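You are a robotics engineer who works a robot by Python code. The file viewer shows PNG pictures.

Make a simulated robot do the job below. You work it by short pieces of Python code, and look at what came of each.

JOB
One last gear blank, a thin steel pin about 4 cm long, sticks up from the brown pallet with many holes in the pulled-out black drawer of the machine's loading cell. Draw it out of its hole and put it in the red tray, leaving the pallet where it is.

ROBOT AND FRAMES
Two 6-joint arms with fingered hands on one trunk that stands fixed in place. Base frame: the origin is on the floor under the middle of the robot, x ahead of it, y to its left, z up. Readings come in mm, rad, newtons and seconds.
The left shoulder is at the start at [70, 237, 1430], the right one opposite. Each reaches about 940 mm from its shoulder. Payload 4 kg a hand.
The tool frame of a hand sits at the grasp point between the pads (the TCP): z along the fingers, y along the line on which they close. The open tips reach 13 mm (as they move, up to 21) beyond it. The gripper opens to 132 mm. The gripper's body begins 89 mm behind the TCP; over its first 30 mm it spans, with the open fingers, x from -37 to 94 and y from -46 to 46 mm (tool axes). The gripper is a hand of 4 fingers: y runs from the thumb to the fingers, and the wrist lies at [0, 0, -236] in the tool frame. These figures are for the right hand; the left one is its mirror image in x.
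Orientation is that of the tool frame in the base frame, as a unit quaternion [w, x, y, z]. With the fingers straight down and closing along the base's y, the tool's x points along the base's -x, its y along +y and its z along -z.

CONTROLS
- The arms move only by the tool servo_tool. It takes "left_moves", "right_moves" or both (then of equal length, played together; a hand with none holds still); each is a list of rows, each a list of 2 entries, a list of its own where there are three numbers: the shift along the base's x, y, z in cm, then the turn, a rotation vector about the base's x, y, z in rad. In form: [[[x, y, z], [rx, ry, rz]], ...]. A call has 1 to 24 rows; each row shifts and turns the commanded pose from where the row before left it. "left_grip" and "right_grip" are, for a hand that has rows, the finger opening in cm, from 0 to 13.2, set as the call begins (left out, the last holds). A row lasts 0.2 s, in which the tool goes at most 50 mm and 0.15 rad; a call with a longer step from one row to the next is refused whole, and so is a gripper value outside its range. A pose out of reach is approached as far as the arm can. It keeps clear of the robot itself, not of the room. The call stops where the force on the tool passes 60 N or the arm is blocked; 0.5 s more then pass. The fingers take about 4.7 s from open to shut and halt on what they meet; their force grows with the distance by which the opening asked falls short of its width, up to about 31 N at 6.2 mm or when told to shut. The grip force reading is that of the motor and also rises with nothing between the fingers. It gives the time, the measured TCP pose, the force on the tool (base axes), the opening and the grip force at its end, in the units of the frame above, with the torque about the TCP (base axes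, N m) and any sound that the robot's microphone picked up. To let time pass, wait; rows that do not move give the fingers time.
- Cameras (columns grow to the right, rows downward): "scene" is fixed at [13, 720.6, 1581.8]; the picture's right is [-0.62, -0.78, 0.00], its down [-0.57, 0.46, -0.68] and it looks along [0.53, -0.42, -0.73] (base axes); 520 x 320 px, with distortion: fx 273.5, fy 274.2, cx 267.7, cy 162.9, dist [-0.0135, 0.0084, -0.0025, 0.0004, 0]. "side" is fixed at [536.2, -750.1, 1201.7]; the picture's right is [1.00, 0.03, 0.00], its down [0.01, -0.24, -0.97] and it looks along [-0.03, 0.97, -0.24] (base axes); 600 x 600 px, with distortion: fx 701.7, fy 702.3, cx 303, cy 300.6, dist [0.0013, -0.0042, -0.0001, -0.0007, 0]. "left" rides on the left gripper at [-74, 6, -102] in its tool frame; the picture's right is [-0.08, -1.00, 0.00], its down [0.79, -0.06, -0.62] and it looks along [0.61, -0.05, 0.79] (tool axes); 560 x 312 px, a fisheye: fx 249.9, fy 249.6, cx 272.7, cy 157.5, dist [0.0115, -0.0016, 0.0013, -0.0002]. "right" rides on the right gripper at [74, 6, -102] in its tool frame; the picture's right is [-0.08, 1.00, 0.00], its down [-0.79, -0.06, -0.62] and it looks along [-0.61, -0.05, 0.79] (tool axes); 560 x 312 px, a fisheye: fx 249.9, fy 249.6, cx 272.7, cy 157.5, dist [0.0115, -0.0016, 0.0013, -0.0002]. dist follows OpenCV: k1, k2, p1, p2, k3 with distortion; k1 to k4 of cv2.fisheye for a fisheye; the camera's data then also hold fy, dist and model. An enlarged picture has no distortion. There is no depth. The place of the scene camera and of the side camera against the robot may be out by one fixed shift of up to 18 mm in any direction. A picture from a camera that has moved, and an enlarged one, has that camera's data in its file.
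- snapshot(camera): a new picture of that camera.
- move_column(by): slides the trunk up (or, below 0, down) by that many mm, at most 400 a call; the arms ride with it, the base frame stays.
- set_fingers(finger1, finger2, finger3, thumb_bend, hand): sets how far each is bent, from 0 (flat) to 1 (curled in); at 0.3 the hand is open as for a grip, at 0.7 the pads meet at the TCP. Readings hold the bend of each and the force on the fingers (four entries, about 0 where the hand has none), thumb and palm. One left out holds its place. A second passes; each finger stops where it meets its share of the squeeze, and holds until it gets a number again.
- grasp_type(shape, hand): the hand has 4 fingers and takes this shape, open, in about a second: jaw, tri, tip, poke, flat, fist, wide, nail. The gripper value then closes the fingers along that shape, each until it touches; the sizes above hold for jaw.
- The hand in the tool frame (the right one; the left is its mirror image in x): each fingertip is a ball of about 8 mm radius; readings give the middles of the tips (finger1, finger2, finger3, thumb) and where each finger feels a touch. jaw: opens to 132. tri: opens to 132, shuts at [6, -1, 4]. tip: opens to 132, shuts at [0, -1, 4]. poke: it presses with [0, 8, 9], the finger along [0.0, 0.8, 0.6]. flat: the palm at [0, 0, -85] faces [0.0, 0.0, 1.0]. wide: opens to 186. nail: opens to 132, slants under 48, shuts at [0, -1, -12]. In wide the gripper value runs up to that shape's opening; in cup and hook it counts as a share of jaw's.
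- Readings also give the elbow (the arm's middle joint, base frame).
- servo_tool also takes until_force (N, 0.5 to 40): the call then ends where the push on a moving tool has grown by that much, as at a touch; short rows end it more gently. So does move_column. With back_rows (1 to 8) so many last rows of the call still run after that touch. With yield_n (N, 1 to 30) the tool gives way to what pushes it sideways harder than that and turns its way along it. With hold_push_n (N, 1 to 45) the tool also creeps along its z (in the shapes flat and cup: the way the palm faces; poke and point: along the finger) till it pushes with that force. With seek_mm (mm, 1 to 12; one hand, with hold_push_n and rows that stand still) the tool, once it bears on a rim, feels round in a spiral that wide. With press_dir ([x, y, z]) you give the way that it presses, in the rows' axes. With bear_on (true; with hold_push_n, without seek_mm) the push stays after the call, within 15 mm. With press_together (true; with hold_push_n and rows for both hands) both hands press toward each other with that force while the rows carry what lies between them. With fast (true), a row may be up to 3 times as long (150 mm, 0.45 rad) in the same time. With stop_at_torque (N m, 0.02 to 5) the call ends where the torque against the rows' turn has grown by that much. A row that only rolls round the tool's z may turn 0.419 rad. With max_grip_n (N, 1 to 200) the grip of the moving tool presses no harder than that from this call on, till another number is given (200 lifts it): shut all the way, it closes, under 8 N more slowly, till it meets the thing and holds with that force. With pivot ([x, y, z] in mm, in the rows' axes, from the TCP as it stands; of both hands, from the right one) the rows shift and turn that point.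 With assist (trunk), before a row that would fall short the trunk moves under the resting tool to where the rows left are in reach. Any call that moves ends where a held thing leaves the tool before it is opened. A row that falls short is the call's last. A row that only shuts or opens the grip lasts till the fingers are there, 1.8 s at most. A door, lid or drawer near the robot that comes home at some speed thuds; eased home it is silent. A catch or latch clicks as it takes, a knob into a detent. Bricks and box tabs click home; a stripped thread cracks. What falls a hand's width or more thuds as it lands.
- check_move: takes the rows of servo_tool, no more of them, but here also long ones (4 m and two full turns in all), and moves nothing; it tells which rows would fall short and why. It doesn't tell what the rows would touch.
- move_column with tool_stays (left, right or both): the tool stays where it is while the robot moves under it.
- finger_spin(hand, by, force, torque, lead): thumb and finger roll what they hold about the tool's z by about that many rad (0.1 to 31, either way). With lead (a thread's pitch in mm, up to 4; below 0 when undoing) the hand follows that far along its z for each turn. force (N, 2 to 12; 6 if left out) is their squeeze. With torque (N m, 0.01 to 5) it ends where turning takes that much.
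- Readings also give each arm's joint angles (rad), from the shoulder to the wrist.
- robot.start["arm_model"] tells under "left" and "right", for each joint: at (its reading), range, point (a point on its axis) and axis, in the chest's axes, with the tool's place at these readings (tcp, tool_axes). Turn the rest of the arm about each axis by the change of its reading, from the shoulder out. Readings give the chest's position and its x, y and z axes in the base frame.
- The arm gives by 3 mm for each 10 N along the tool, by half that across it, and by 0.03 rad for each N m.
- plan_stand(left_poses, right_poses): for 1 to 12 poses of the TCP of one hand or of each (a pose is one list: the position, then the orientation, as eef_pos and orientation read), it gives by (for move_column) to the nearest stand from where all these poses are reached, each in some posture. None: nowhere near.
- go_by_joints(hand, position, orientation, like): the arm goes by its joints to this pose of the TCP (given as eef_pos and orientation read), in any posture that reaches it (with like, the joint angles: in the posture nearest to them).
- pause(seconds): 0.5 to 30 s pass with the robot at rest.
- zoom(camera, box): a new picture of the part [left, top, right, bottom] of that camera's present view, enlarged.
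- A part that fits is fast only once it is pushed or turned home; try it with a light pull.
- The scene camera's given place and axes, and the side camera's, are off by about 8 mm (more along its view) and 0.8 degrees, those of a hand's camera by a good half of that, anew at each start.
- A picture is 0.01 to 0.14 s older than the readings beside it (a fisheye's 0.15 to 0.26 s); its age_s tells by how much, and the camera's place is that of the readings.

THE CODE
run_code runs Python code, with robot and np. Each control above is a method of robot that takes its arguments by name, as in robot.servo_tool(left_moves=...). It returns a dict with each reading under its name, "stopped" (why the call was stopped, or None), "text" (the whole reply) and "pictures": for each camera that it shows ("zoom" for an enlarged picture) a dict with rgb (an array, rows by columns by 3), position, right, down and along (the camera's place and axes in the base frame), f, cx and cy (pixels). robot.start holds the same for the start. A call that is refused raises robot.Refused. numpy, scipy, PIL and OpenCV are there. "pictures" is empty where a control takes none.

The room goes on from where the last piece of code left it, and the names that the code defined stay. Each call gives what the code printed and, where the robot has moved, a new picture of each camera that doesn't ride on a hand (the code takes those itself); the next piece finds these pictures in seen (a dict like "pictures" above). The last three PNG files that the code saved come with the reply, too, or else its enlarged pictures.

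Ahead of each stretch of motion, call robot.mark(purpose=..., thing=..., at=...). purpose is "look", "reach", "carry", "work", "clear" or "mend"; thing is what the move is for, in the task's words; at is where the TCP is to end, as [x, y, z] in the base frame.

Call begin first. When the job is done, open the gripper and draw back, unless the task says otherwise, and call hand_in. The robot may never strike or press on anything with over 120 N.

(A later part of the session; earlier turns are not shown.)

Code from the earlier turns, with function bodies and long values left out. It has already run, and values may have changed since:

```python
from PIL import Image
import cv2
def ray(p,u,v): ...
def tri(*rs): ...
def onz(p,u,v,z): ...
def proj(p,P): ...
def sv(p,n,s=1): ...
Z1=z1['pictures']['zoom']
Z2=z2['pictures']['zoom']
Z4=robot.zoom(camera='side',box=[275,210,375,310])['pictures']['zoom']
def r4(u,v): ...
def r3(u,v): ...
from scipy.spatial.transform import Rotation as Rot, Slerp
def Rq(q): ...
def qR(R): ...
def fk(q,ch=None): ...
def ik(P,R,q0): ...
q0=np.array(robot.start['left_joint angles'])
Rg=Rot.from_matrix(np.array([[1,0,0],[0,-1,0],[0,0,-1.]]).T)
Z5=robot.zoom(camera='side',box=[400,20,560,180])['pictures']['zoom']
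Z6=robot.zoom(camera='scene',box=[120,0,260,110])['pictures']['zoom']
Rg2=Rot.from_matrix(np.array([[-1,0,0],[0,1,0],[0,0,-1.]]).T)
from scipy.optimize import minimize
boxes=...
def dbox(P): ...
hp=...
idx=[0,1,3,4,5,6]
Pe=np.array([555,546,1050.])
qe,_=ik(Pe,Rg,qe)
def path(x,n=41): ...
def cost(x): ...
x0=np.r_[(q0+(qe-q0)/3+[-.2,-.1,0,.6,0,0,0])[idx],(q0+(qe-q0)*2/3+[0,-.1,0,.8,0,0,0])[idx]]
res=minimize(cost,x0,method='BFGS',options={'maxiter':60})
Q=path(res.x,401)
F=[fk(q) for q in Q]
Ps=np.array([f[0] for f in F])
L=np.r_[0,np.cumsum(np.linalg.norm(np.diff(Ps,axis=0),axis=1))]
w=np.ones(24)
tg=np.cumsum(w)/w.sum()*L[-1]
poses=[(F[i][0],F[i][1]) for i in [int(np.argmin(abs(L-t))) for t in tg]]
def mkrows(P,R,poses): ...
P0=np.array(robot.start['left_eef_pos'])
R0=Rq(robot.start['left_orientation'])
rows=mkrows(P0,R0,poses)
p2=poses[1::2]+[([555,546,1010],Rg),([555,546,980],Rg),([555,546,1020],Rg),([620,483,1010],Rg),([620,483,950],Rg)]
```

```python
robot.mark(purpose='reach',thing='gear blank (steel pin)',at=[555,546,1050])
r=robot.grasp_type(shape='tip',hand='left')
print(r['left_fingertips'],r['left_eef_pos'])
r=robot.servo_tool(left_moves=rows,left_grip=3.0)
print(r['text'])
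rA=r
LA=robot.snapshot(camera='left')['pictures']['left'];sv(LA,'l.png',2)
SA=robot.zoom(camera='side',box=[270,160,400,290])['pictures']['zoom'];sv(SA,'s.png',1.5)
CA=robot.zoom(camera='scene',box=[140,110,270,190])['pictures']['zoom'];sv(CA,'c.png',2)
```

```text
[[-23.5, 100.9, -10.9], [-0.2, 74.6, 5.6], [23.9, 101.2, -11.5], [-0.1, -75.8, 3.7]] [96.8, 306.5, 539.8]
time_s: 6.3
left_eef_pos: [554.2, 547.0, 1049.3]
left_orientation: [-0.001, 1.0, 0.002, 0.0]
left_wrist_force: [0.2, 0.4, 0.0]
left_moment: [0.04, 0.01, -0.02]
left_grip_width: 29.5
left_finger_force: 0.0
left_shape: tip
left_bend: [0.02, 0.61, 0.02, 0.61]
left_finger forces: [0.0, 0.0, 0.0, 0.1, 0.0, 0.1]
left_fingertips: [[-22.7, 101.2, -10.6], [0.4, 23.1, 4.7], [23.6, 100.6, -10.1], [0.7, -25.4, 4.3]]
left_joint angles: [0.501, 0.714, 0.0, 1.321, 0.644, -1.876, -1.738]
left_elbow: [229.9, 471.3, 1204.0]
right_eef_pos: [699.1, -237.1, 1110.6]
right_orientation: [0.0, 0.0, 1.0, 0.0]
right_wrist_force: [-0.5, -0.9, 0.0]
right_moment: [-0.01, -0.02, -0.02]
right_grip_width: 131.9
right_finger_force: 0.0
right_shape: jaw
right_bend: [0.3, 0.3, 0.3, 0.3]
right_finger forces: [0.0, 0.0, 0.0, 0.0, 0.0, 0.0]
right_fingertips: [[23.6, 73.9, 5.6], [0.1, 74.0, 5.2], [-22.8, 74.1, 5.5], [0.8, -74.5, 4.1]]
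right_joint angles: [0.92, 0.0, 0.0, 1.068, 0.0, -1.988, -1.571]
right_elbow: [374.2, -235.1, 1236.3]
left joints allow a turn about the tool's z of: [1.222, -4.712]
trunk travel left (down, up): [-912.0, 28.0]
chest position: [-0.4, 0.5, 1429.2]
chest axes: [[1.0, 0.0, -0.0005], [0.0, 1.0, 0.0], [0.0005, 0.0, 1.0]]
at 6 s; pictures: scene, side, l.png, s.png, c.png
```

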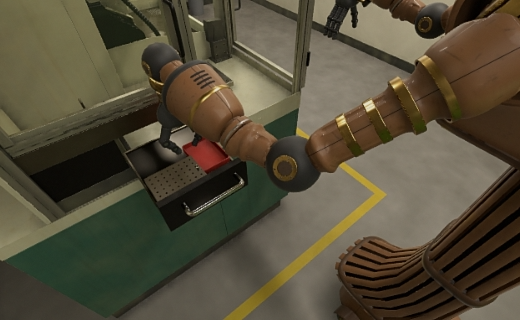

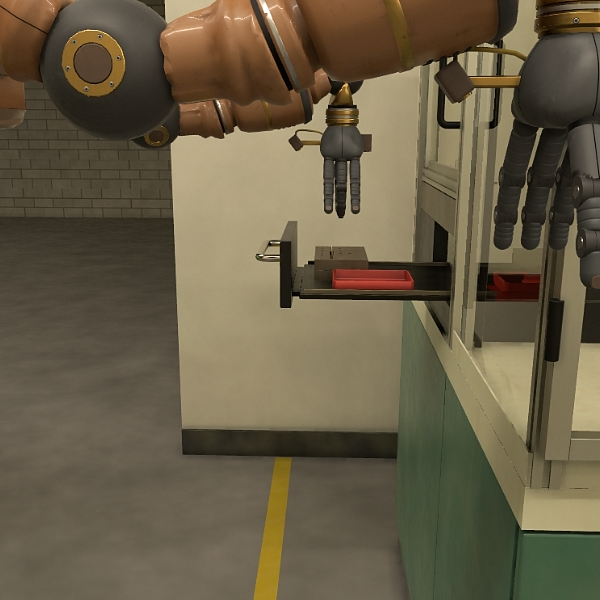

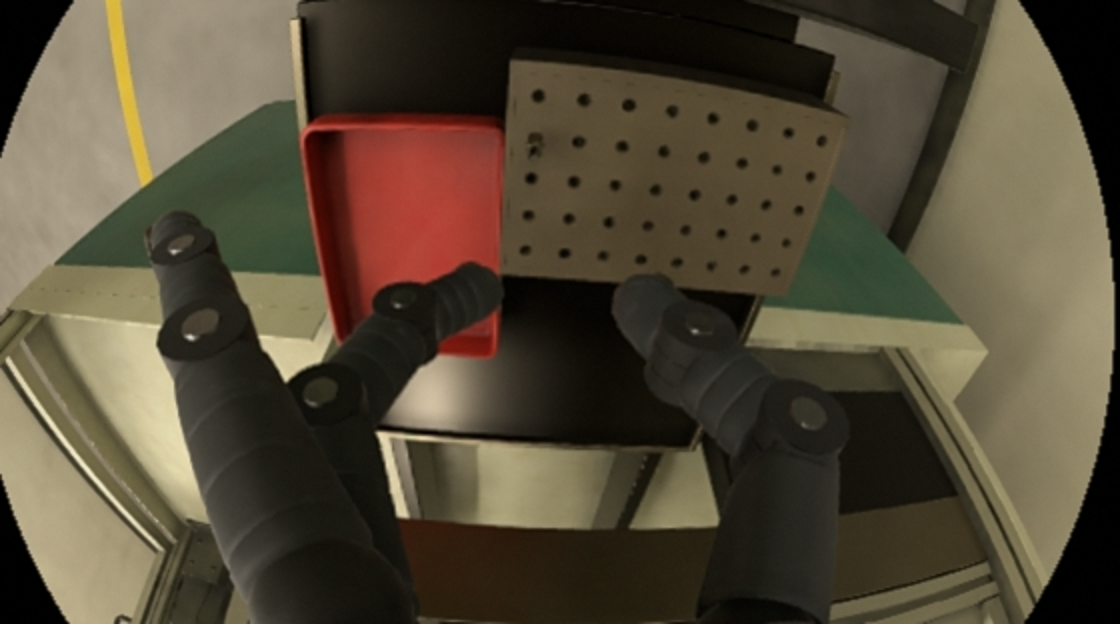

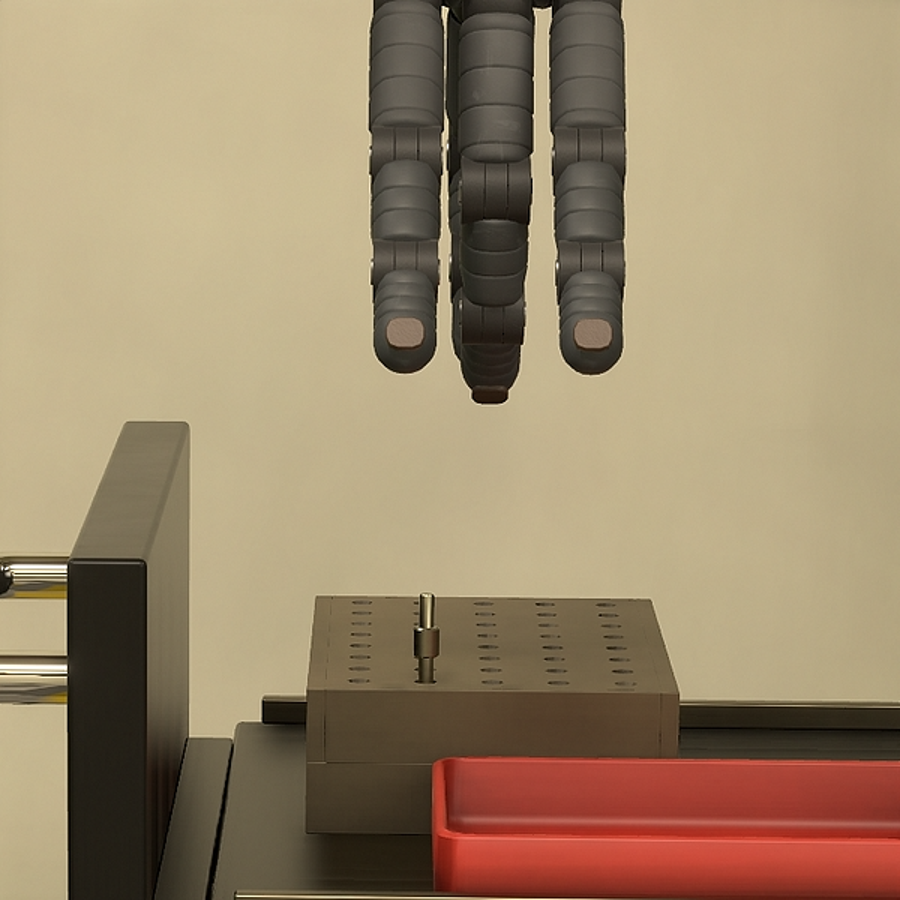

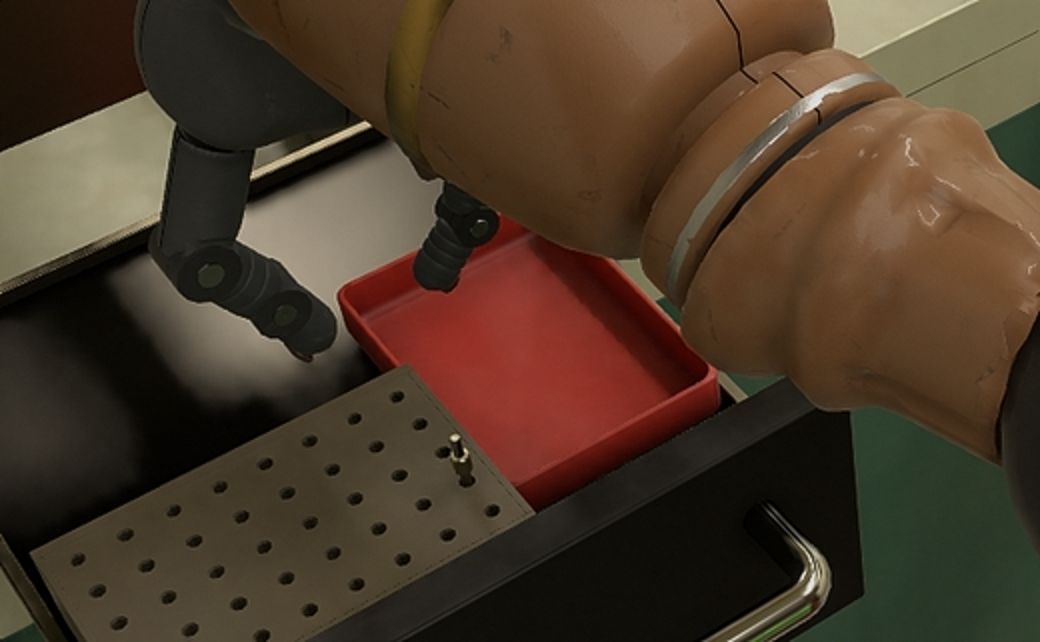

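```python
def tips(r):
    return np.array(r['left_eef_pos'])+Rq(r['left_orientation']).apply(np.array(r['left_fingertips']))
TA=tips(rA);print(TA.round(1))
HA=robot.zoom(camera='left',box=[180,55,380,175])['pictures']['zoom']
SA2=robot.zoom(camera='side',box=[295,175,395,275])['pictures']['zoom']
CA2=robot.zoom(camera='scene',box=[150,128,236,181])['pictures']['zoom']
def ov(p,n,s,T,extra=[]):
    im=cv2.resize(p['rgb'],None,fx=s,fy=s,interpolation=cv2.INTER_CUBIC)
    im=(255*(im/255.)**0.7).astype(np.uint8)
    for t in T:
        u=(proj(p,t)+.5)*s-.5;rad=8*p['f']/((t-p['position'])@p['along'])*s
        cv2.circle(im,(int(round(u[0])),int(round(u[1]))),int(round(rad)),(0,255,0),1);print(n,u.round(1),round(rad,1))
    for t in extra:
        u=(proj(p,t)+.5)*s-.5
        cv2.drawMarker(im,(int(round(u[0])),int(round(u[1]))),(0,255,255),cv2.MARKER_CROSS,10,1);print(n,'x',u.round(1))
    Image.fromarray(im).save(n)
ov(HA,'h.png',2,TA);ov(SA2,'s.png',1.5,TA);ov(CA2,'c.png',2,TA)
```

```text
[[ 531.9  445.7 1059.7]
 [ 554.7  523.9 1044.6]
 [ 578.2  446.5 1059.2]
 [ 554.8  572.4 1045.1]]
h.png [-726.8  546.1] 100.6
h.png [296.  735.1] 77.3
h.png [-475.6  955.3] 77.9
h.png [758.7 768.5] 76.0
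s.png [252.4 326.2] 42.3
s.png [366.7 355.7] 39.7
s.png [497.4 329.3] 42.3
s.png [364.2 324.7] 38.3
c.png [956.9 132.1] 34.0
c.png [626.7 270.6] 34.4
c.png [849.7  34.7] 32.9
c.png [436.6 362.9] 35.4
at 6 s; pictures: h.png, s.png, c.png
```

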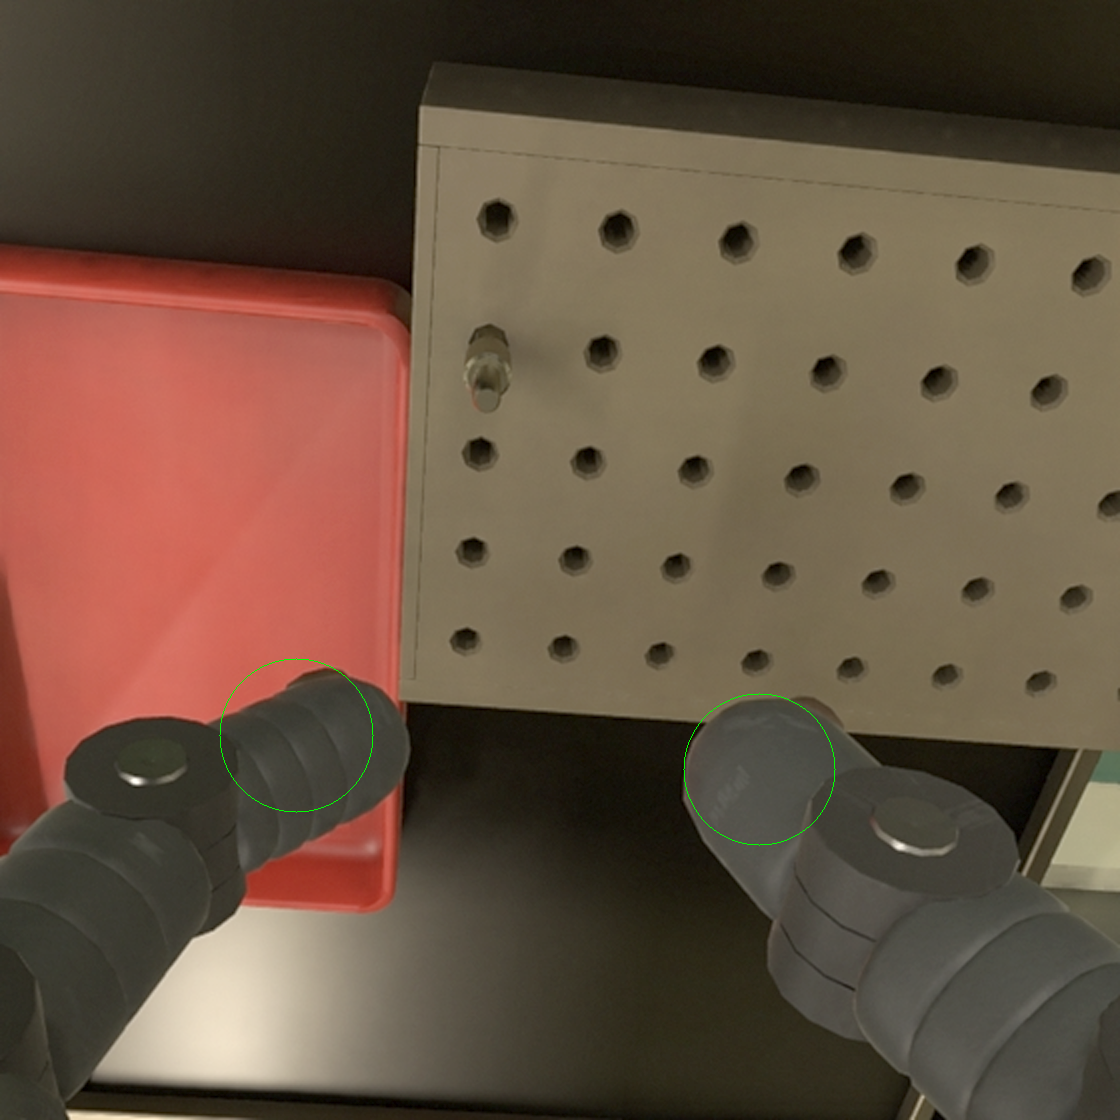

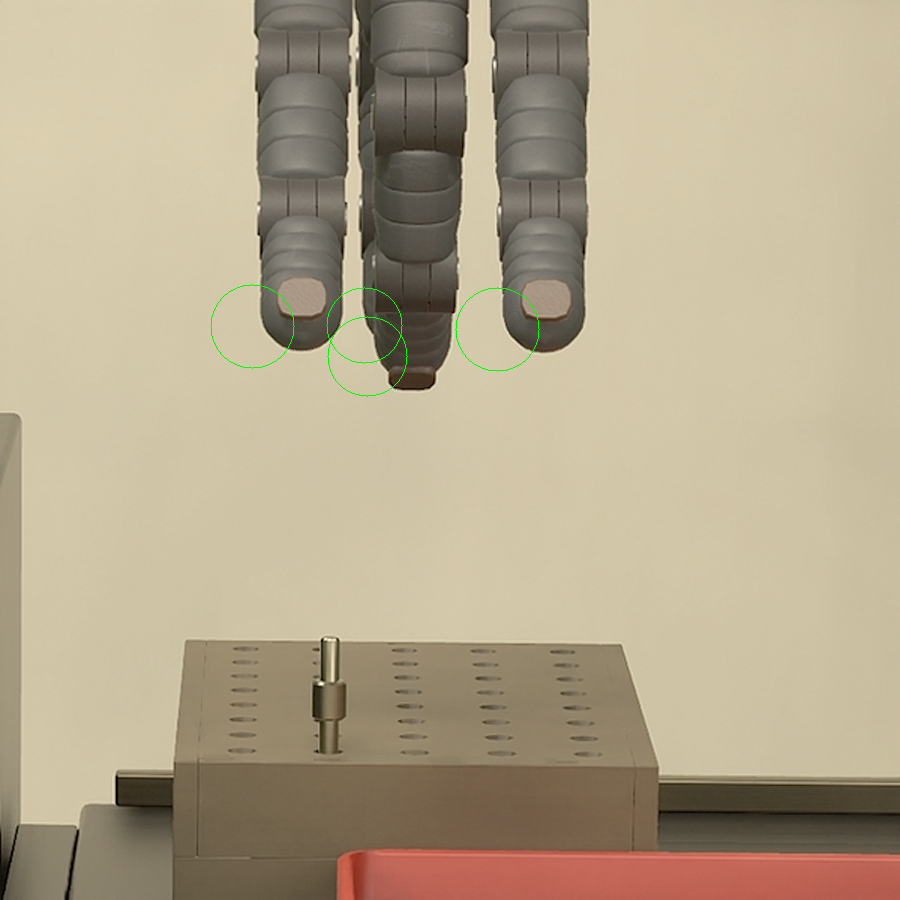

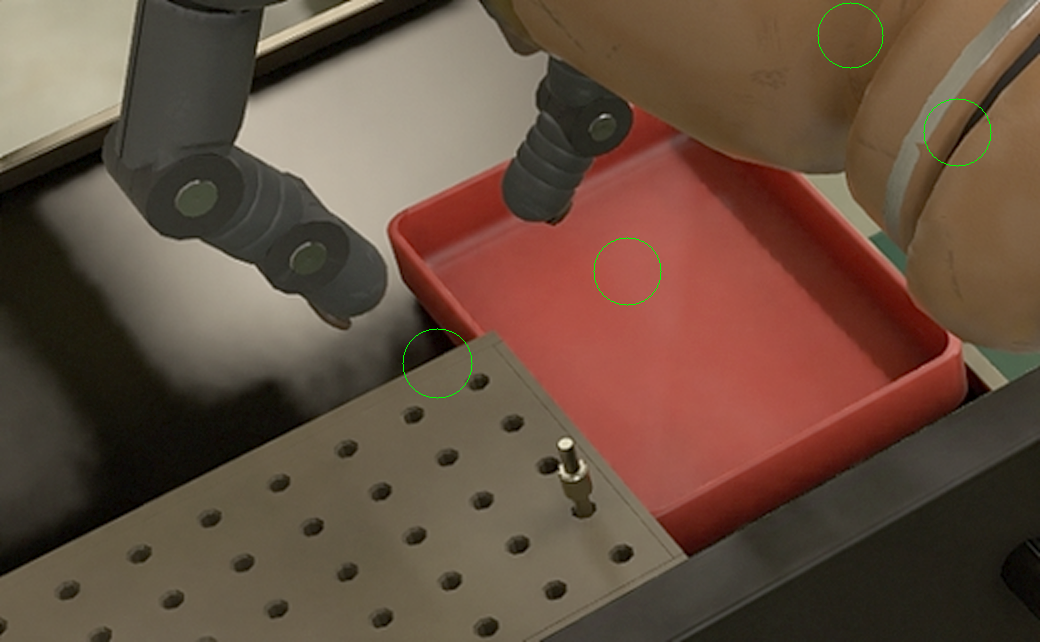

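```python
def px(u,s): return (u+.5)/s-.5
def corr(p,s,obs,P):
    # shift the camera so that the known point P falls on obs
    o,d=ray(p,px(obs[0],s),px(obs[1],s)); t=(P-o)@d
    return P-(o+d*t)
dS=(corr(SA2,1.5,(301,309),TA[0])+corr(SA2,1.5,(544,311),TA[2]))/2
dC=(corr(CA2,2,(351,279),TA[3])+corr(CA2,2,(536,188),TA[1]))/2
dH=(corr(HA,2,(761,772),TA[3])+corr(HA,2,(334,748),TA[1]))/2
print(dS,dC,dH)
def rr(p,s,u,v,d):
    o,e=ray(p,px(u,s),px(v,s));return o+d,e
for nm,a,b,c in (('top',(330,638),(566,443),(487,400)),('base',(328,752),(583,509),(489,343)),('pal x-y-',(173,762),(688,556),(420,106)),('pal x+y-',(658,768),(496,333),(399,701))):
    A=rr(SA2,1.5,*a,dS);B=rr(CA2,2,*b,dC);C=rr(HA,2,*c,dH)
    print(nm,tri(A,B),tri(A,C),tri(A,B,C),tri(A,rr(HA,2,*c,0)))
for u,v in ((305,128),(502,128),(335,345),(497,356)):
    o,d=rr(LA,2,u,v,dH);print('tray',(o+d*(947-o[2])/d[2]).round(1))
```

```text
[-8.98652302 -0.18843865 -3.38867975] [-18.69217747  -8.40493572 -17.47407253] [-0.67229187 -2.0821175  -0.29548325]
top (array([539.2, 539.3, 981.1]), [0.1, 0.1]) (array([539.8, 539.7, 981.2]), [0.7, 0.7]) (array([539.7, 539.5, 981.1]), [0.6, 0.4, 0.9]) (array([540.2, 541.8, 981. ]), [1.1, 1.1])
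base (array([539.1, 539.6, 957.2]), [0.3, 0.3]) (array([539.7, 539.7, 957.3]), [0.8, 0.8]) (array([539.6, 539.6, 957.3]), [0.8, 0.1, 0.9]) (array([540.1, 541.7, 957. ]), [1.2, 1.2])
pal x-y- (array([508. , 527.4, 957.9]), [1.3, 1.3]) (array([508.2, 528.1, 957.1]), [1.2, 1.2]) (array([508.5, 527.8, 957.8]), [1.7, 1.0, 0.9]) (array([508.6, 530.1, 956.8]), [1.6, 1.6])
pal x+y- (array([606.9, 527.5, 956.8]), [0.6, 0.6]) (array([606.8, 527.5, 956.6]), [0.4, 0.4]) (array([607. , 527.5, 956.8]), [0.7, 0.5, 0.2]) (array([607.3, 529.6, 956.5]), [0.8, 0.8])
tray [540.7 437.2 947. ]
tray [540.  525.3 947. ]
tray [668.3 431.9 947. ]
tray [667.8 526.7 947. ]
at 6 s; pictures: none, as the robot has not moved
```

```python
robot.mark(purpose='reach',thing='gear blank (steel pin)',at=[539,538.5,975])
d=[[-.35,-.2,-.6],[-.6,-.33,-1.3],[-.45,-.24,-1.6],[-.15,-.08,-1.5],[0,0,-1.2],[0,0,-.8],[0,0,-.4]]
r=robot.servo_tool(left_moves=[[a,[0,0,0]] for a in d],left_grip=1.8)
def show(r):
    for k in ('stopped','time_s','left_eef_pos','left_orientation','left_wrist_force','left_grip_width','left_finger_force','left_finger forces','left_fingertips'): print(k,r[k])
    print([l for l in r['text'].split('\n') if not l.startswith(('left_','right_','chest','trunk','time')) or 'touch' in l])
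show(r);rB=r;TB=tips(r);print(TB.round(1))
HB=robot.zoom(camera='left',box=[220,95,340,195])['pictures']['zoom']
SB=robot.zoom(camera='side',box=[285,200,385,300])['pictures']['zoom']
CB=robot.zoom(camera='scene',box=[150,138,236,191])['pictures']['zoom']
def sh(p,d):
    q=dict(p);q['position']=p['position']+d;return q
pin=[[539.2,539.6,981],[539.2,539.6,957.2]]
ov(sh(HB,dH),'h.png',2,TB[[1,3]],pin);ov(sh(SB,dS),'s.png',1.5,TB,pin);ov(sh(CB,dC),'c.png',2,TB[[1,3]],pin)
```

```text
stopped None
time_s 8.0
left_eef_pos [538.4, 537.7, 975.8]
left_orientation [-0.001, 1.0, 0.002, 0.0]
left_wrist_force [0.2, 0.4, -0.3]
left_grip_width 17.9
left_finger_force 0.0
left_finger forces [0.1, 0.0, 0.0, 0.0, 0.1, 0.0]
left_fingertips [[-22.9, 102.6, -12.0], [-0.4, 15.8, 5.2], [22.4, 99.9, -9.0], [-0.3, -19.0, 4.3]]
["left joints allow a turn about the tool's z of: [1.222, -4.712]"]
[[515.9 435.  987.6]
 [538.1 521.9 970.6]
 [561.2 437.9 984.6]
 [538.  556.7 971.5]]
h.png [255.6 536.2] 141.5
h.png [866.2 585.6] 140.4
h.png x [570.6 686. ]
h.png x [558.6 447.6]
s.png [302.8 469.1] 42.1
s.png [415.4 477.3] 39.2
s.png [540.7 483.3] 42.0
s.png [414.1 443.4] 38.2
s.png x [420.8 412.3]
s.png x [419.7 525.9]
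c.png [640.3 322. ] 32.7
c.png [511.8 386.2] 33.4
c.png x [565.4 323.9]
c.png x [583.9 389.3]
at 8 s; pictures: scene, side, h.png, s.png, c.png
```

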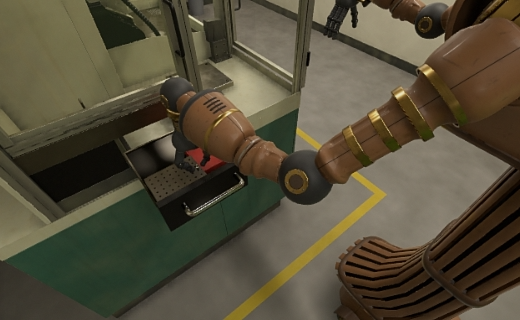

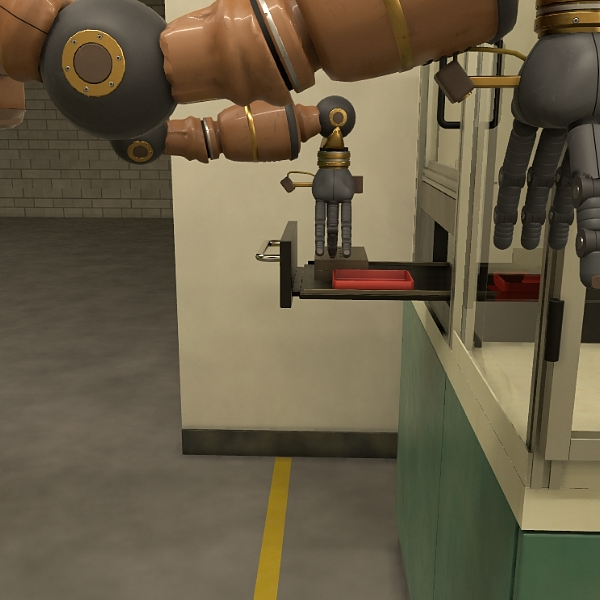

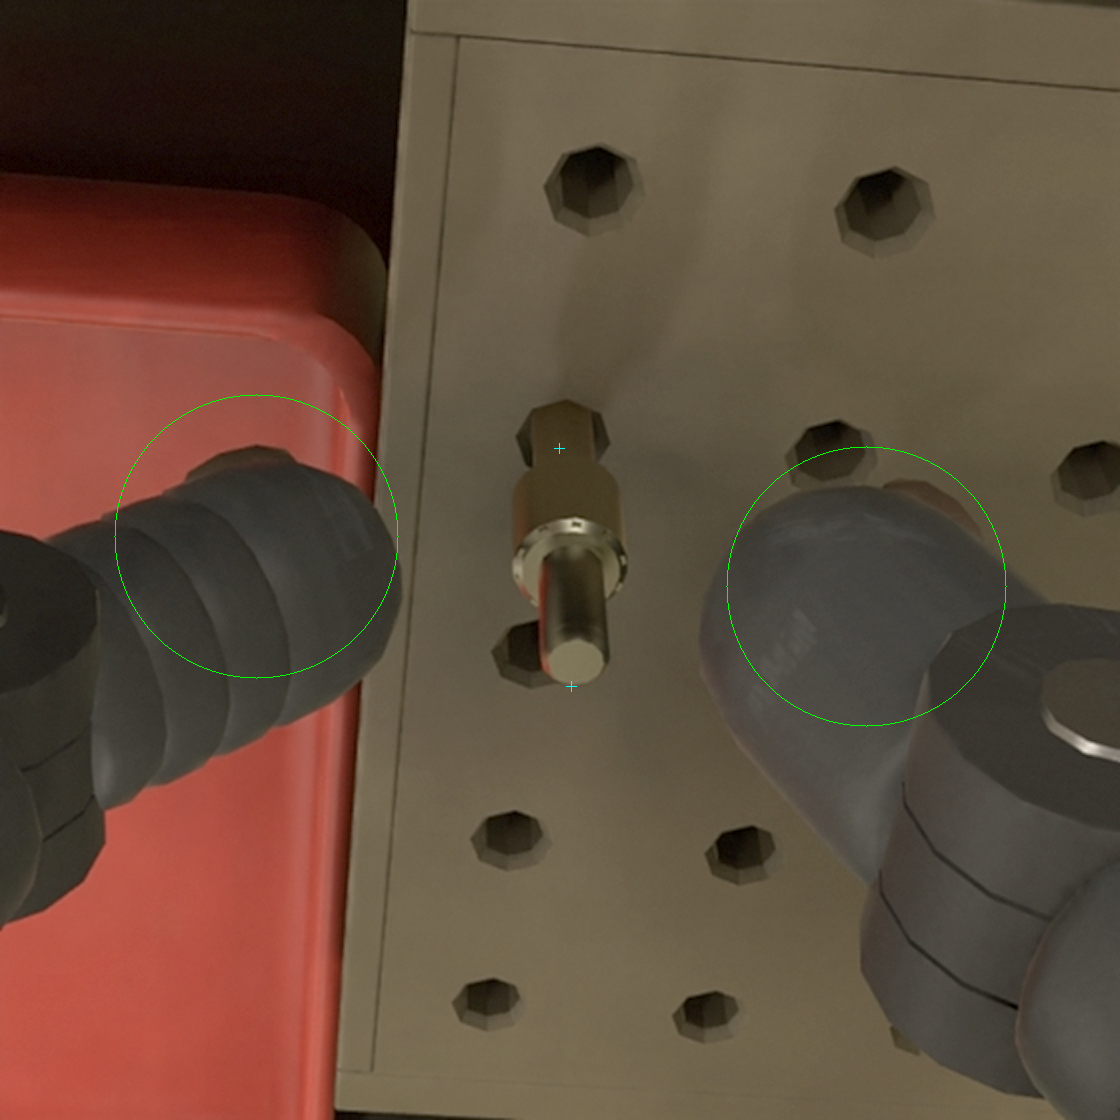

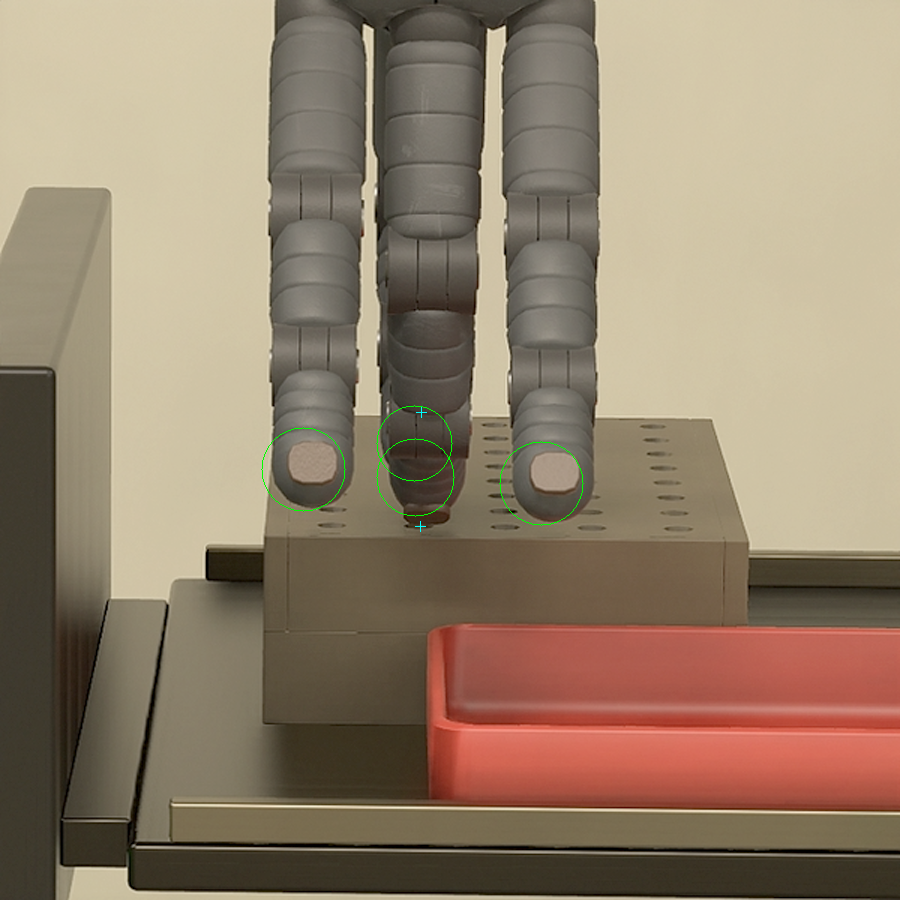

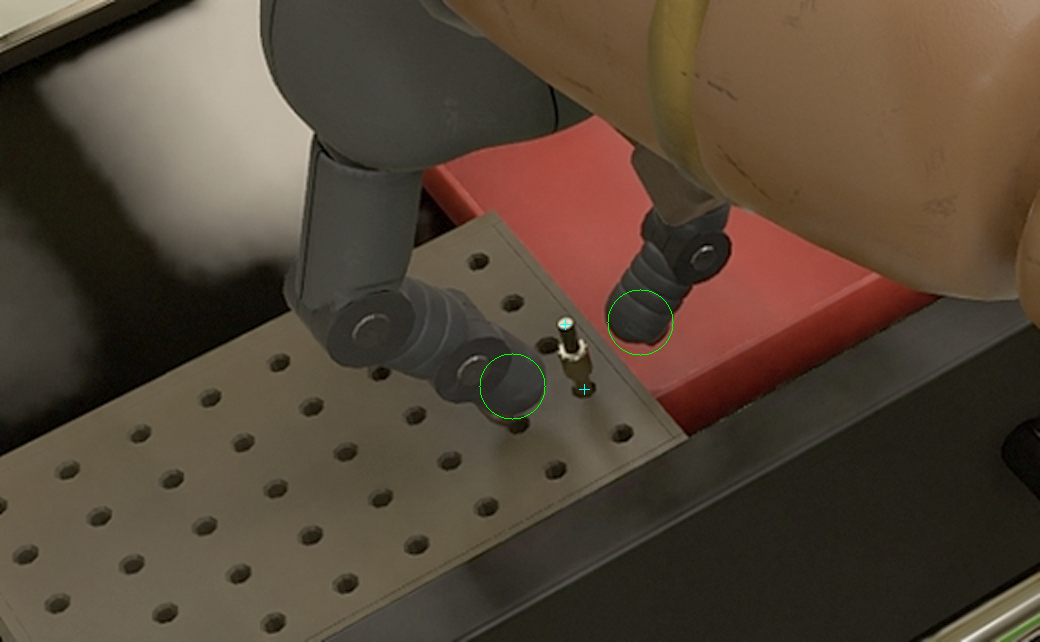

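```python
robot.mark(purpose='reach',thing='gear blank (steel pin)',at=[537.5,539,974])
Z=[[0,0,0],[0,0,0]]
r=robot.servo_tool(left_moves=[[[-.12,.1,-.2],[0,0,0]]]+[Z]*5,left_grip=0,max_grip_n=8)
show(r);rC=r
def pics(hb=[220,95,340,195],sb=[285,200,385,300],cb=[150,138,236,191]):
    H=robot.zoom(camera='left',box=hb)['pictures']['zoom']
    S_=robot.zoom(camera='side',box=sb)['pictures']['zoom']
    C=robot.zoom(camera='scene',box=cb)['pictures']['zoom']
    ov(H,'h.png',1.5,[]);ov(S_,'s.png',1.5,[]);ov(C,'c.png',2,[])
    return H,S_,C
HC,SC,CC=pics()
```

```text
stopped None
time_s 9.7
left_eef_pos [538.4, 539.5, 972.9]
left_orientation [-0.001, 1.0, 0.002, 0.0]
left_wrist_force [1.6, -0.1, -0.6]
left_grip_width 3.4
left_finger_force 7.9
left_finger forces [0.0, 7.0, 0.1, 0.0, 6.8, 0.1]
left_fingertips [[-23.2, 89.6, -2.0], [-0.3, 8.9, 4.5], [22.8, 88.2, -1.9], [0.6, -11.0, 3.0]]
['left_touch: [-, [1.6, 2.5, 4.6], -, [1.3, -4.1, 3.2]]', "left joints allow a turn about the tool's z of: [1.222, -4.712]"]
at 10 s; pictures: scene, side, h.png, s.png, c.png
```

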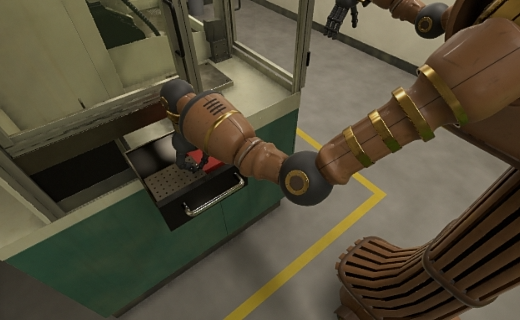

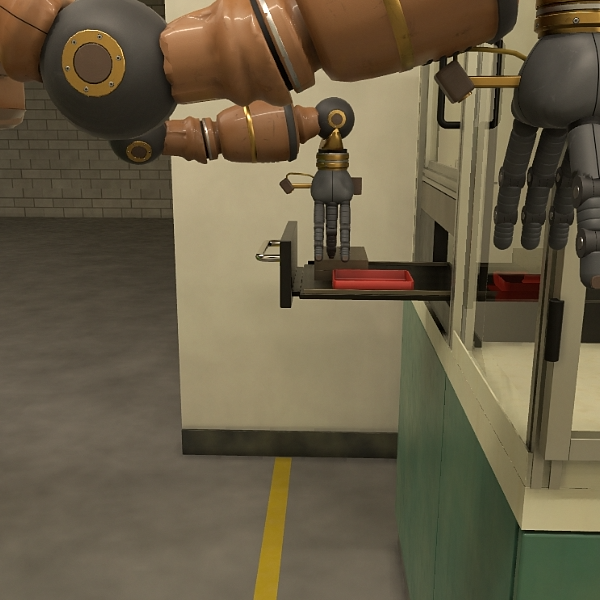

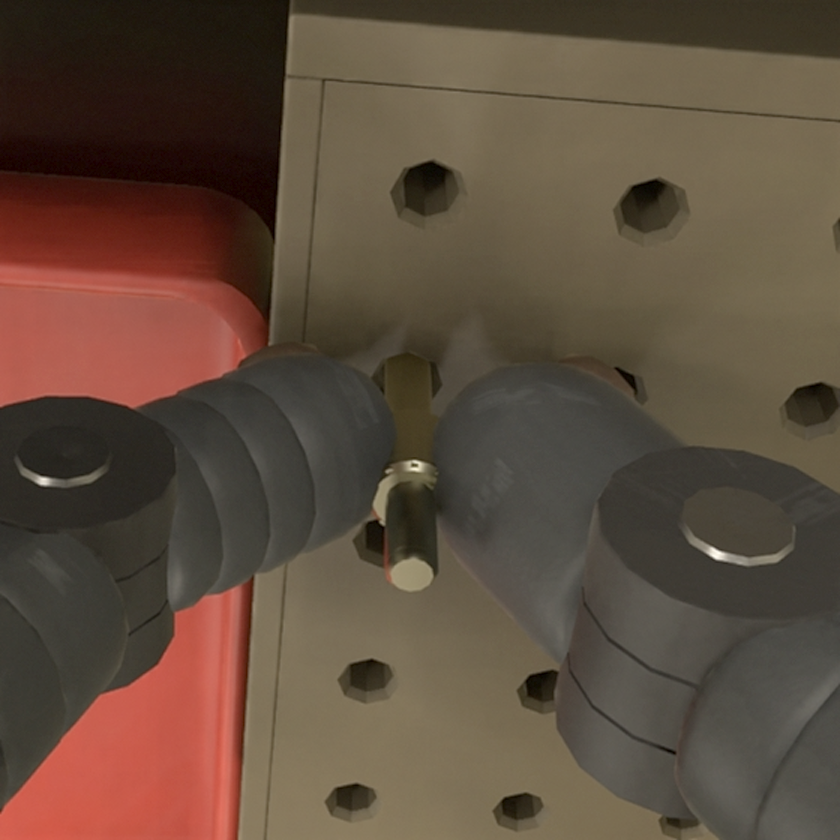

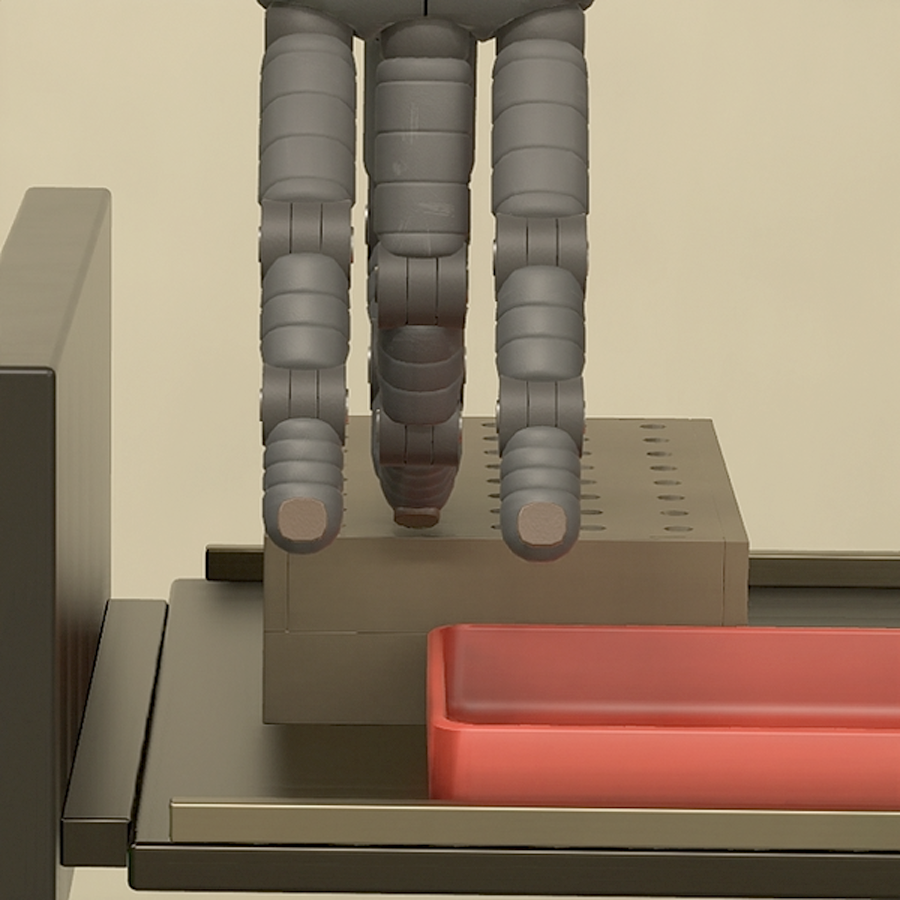

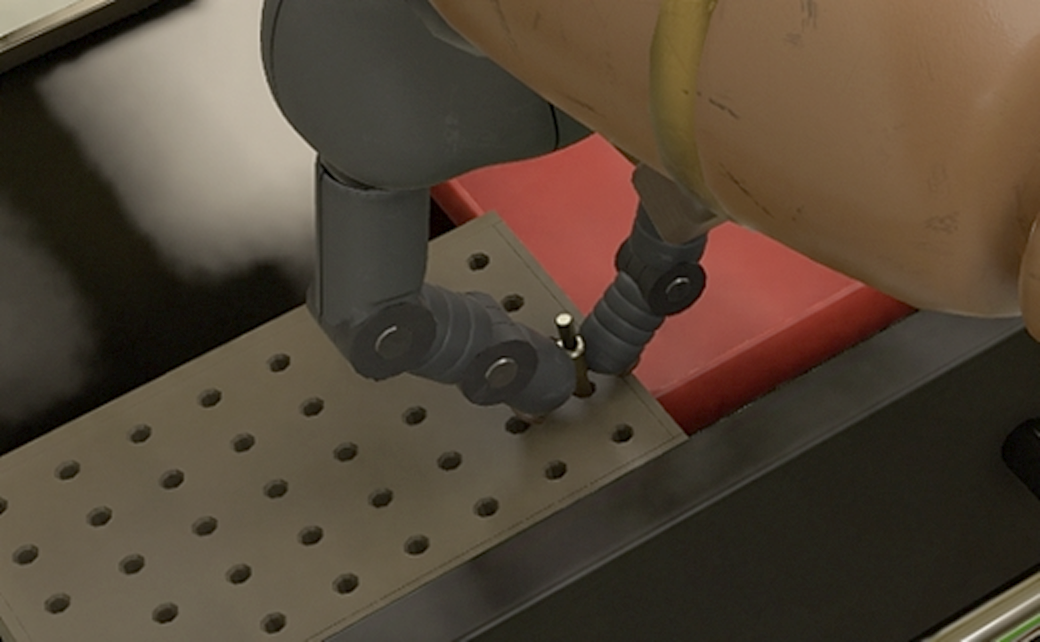

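```python
robot.mark(purpose='work',thing='gear blank (steel pin), drawn out of its hole',at=[539,539.5,1007])
d=[[.06,0,.3],[.02,0,.5]]+[[0,0,.5]]*5
r=robot.servo_tool(left_moves=[[a,[0,0,0]] for a in d],until_force=4)
show(r);rD=r
HD,SD,CD=pics()
```

```text
stopped None
time_s 11.5
left_eef_pos [539.9, 539.9, 1006.4]
left_orientation [-0.001, 1.0, 0.002, 0.001]
left_wrist_force [-0.8, 0.2, 0.0]
left_grip_width 3.0
left_finger_force 8.0
left_finger forces [0.0, 6.9, 0.0, 0.1, 6.8, 0.0]
left_fingertips [[-23.5, 78.2, 3.3], [-0.3, 8.9, 4.5], [23.1, 77.2, 4.4], [0.6, -11.0, 3.0]]
['left_touch: [-, [0.9, 2.7, 4.4], -, [0.8, -3.8, 3.5]]', "left joints allow a turn about the tool's z of: [1.222, -4.712]"]
at 11 s; pictures: scene, side, h.png, s.png, c.png
```

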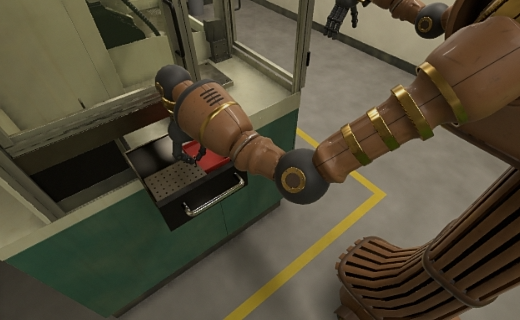

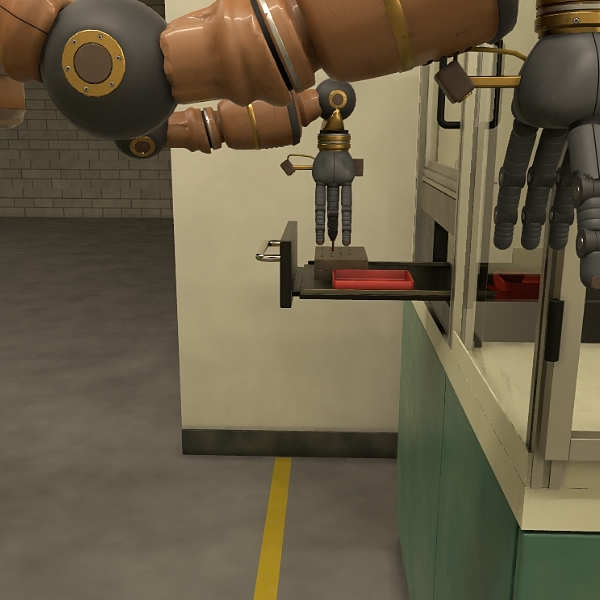

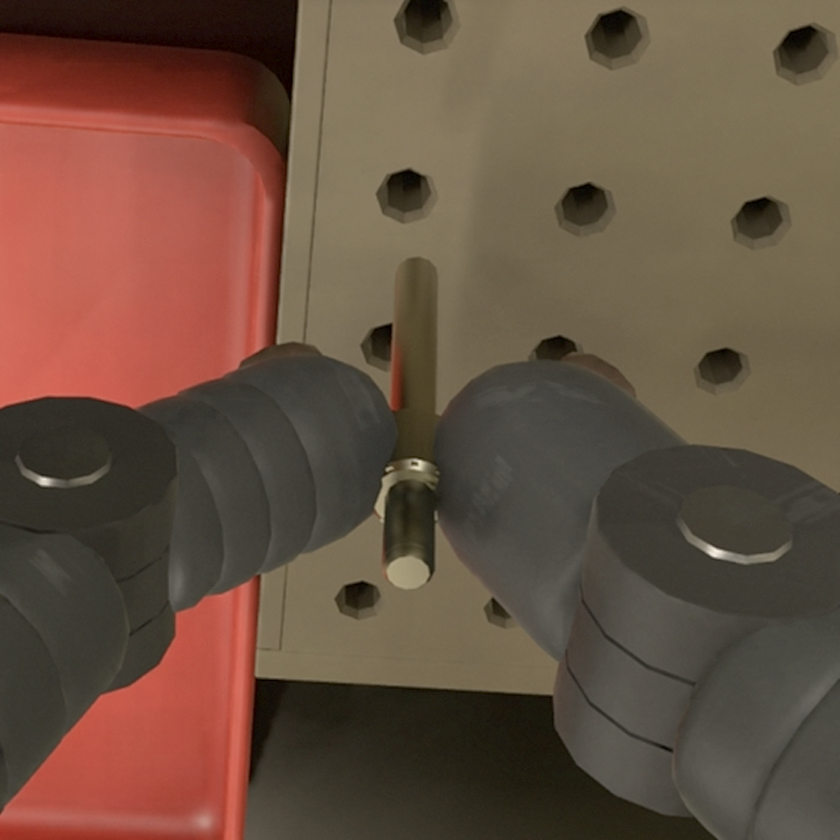

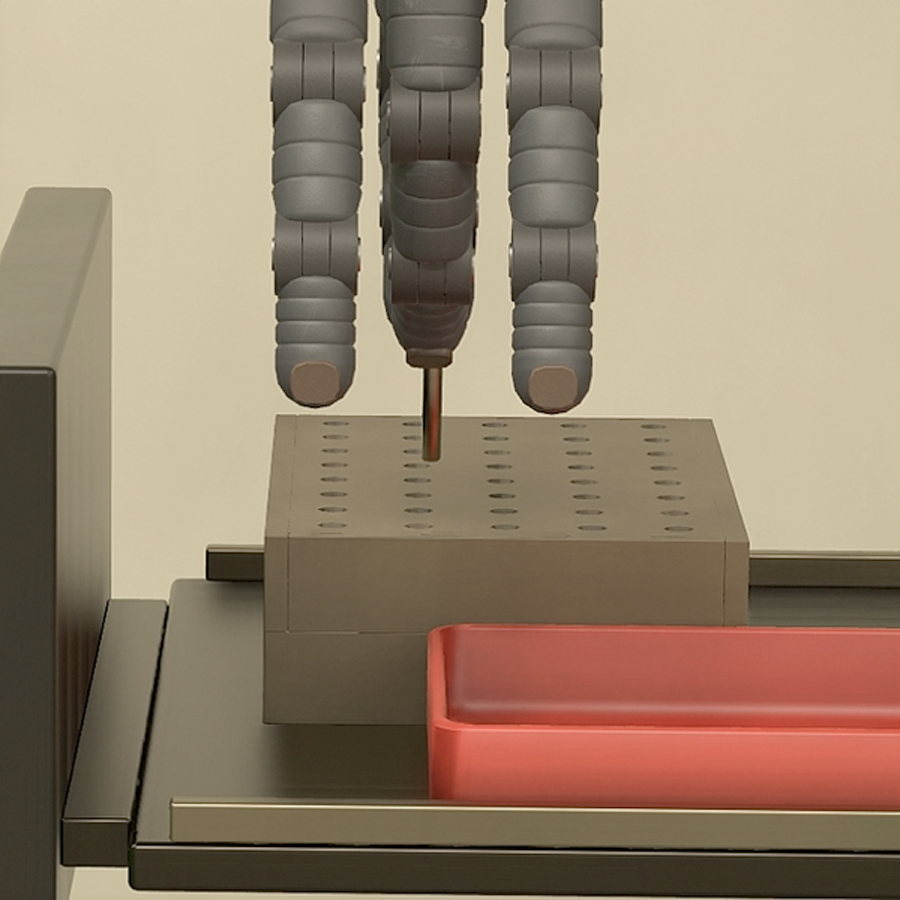

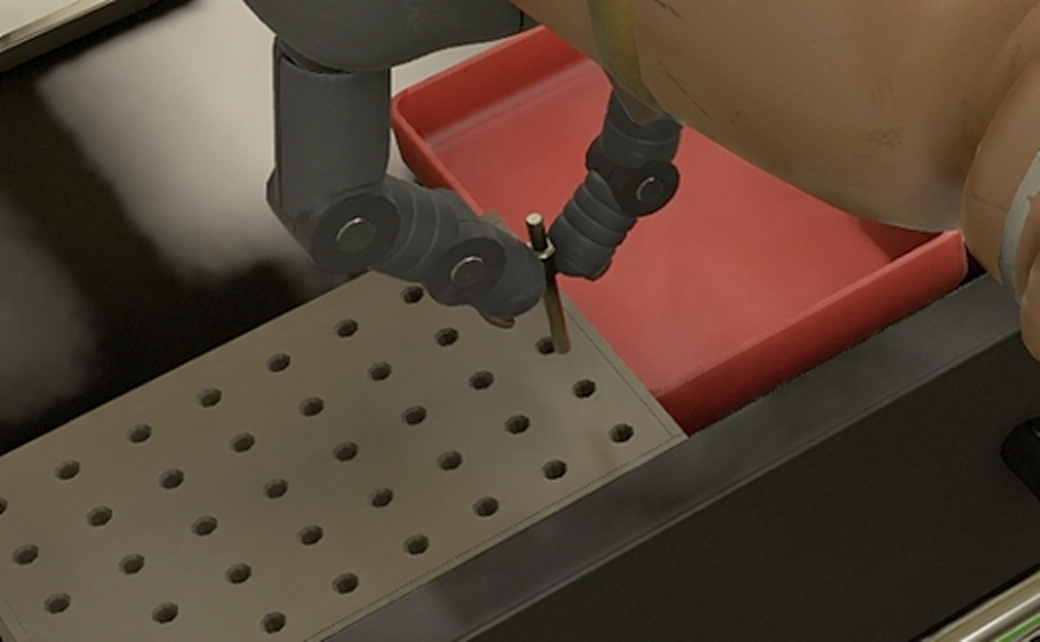

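```python
print(rB['left_bend'],rC['left_bend'],rD['left_bend'])
s=robot.snapshot(camera='left');print(s['text'])
LD=s['pictures']['left'];sv(LD,'l.png',2)
print(robot.check_move(left_moves=[Z])['text'])
ST=robot.zoom(camera='side',box=[310,200,425,315])['pictures']['zoom'];ov(ST,'s.png',1.5,[])
print('pin bottom',tri(rr(SD,1.5,431,460,dS),rr(CD,2,563,349,dC)))
print('tray x+y+',tri(rr(Z1,1,234,84,dC),rr(Z2,1,543,324,dS)))
print('tray x+y-',tri(rr(Z1,1,317,44,dC),rr(Z2,1,573,376,dS)))
print('tray x-y-',tri(rr(Z1,1,390,117,dC),rr(Z2,1,196,372,dS)))
o,d_=rr(SD,1.5,264,722,dS);print('pallet foot',o+d_*(527.5-o[1])/d_[1])
print('front y- x+',tri(rr(Z1,1,428,112,dC),rr(Z4,1.5,145,278,dS)))
```

```text
[0.01, 0.65, 0.03, 0.65] [0.16, 0.7, 0.15, 0.69] [0.27, 0.7, 0.27, 0.69]
taken
every row is in reach
left fingertips at the last pose, as now bent (base frame): [[516.0, 460.0, 1003.0], [539.0, 529.0, 1002.0], [562.0, 461.0, 1002.0], [539.0, 549.0, 1004.0]]
pin bottom (array([541.5, 541. , 970.9]), [0.1, 0.1])
tray x+y+ (array([680.5, 526.1, 939.5]), [1.2, 1.2])
tray x+y- (array([680.8, 428.1, 940. ]), [1.4, 1.4])
tray x-y- (array([540.6, 427. , 940.2]), [0.7, 0.7])
pallet foot [507.34166491 527.5        918.07030648]
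front y- x+ (array([ 468.3,  427.5, 1007.4]), [1.2, 1.2])
at 11 s; pictures: scene, side, l.png, s.png
```

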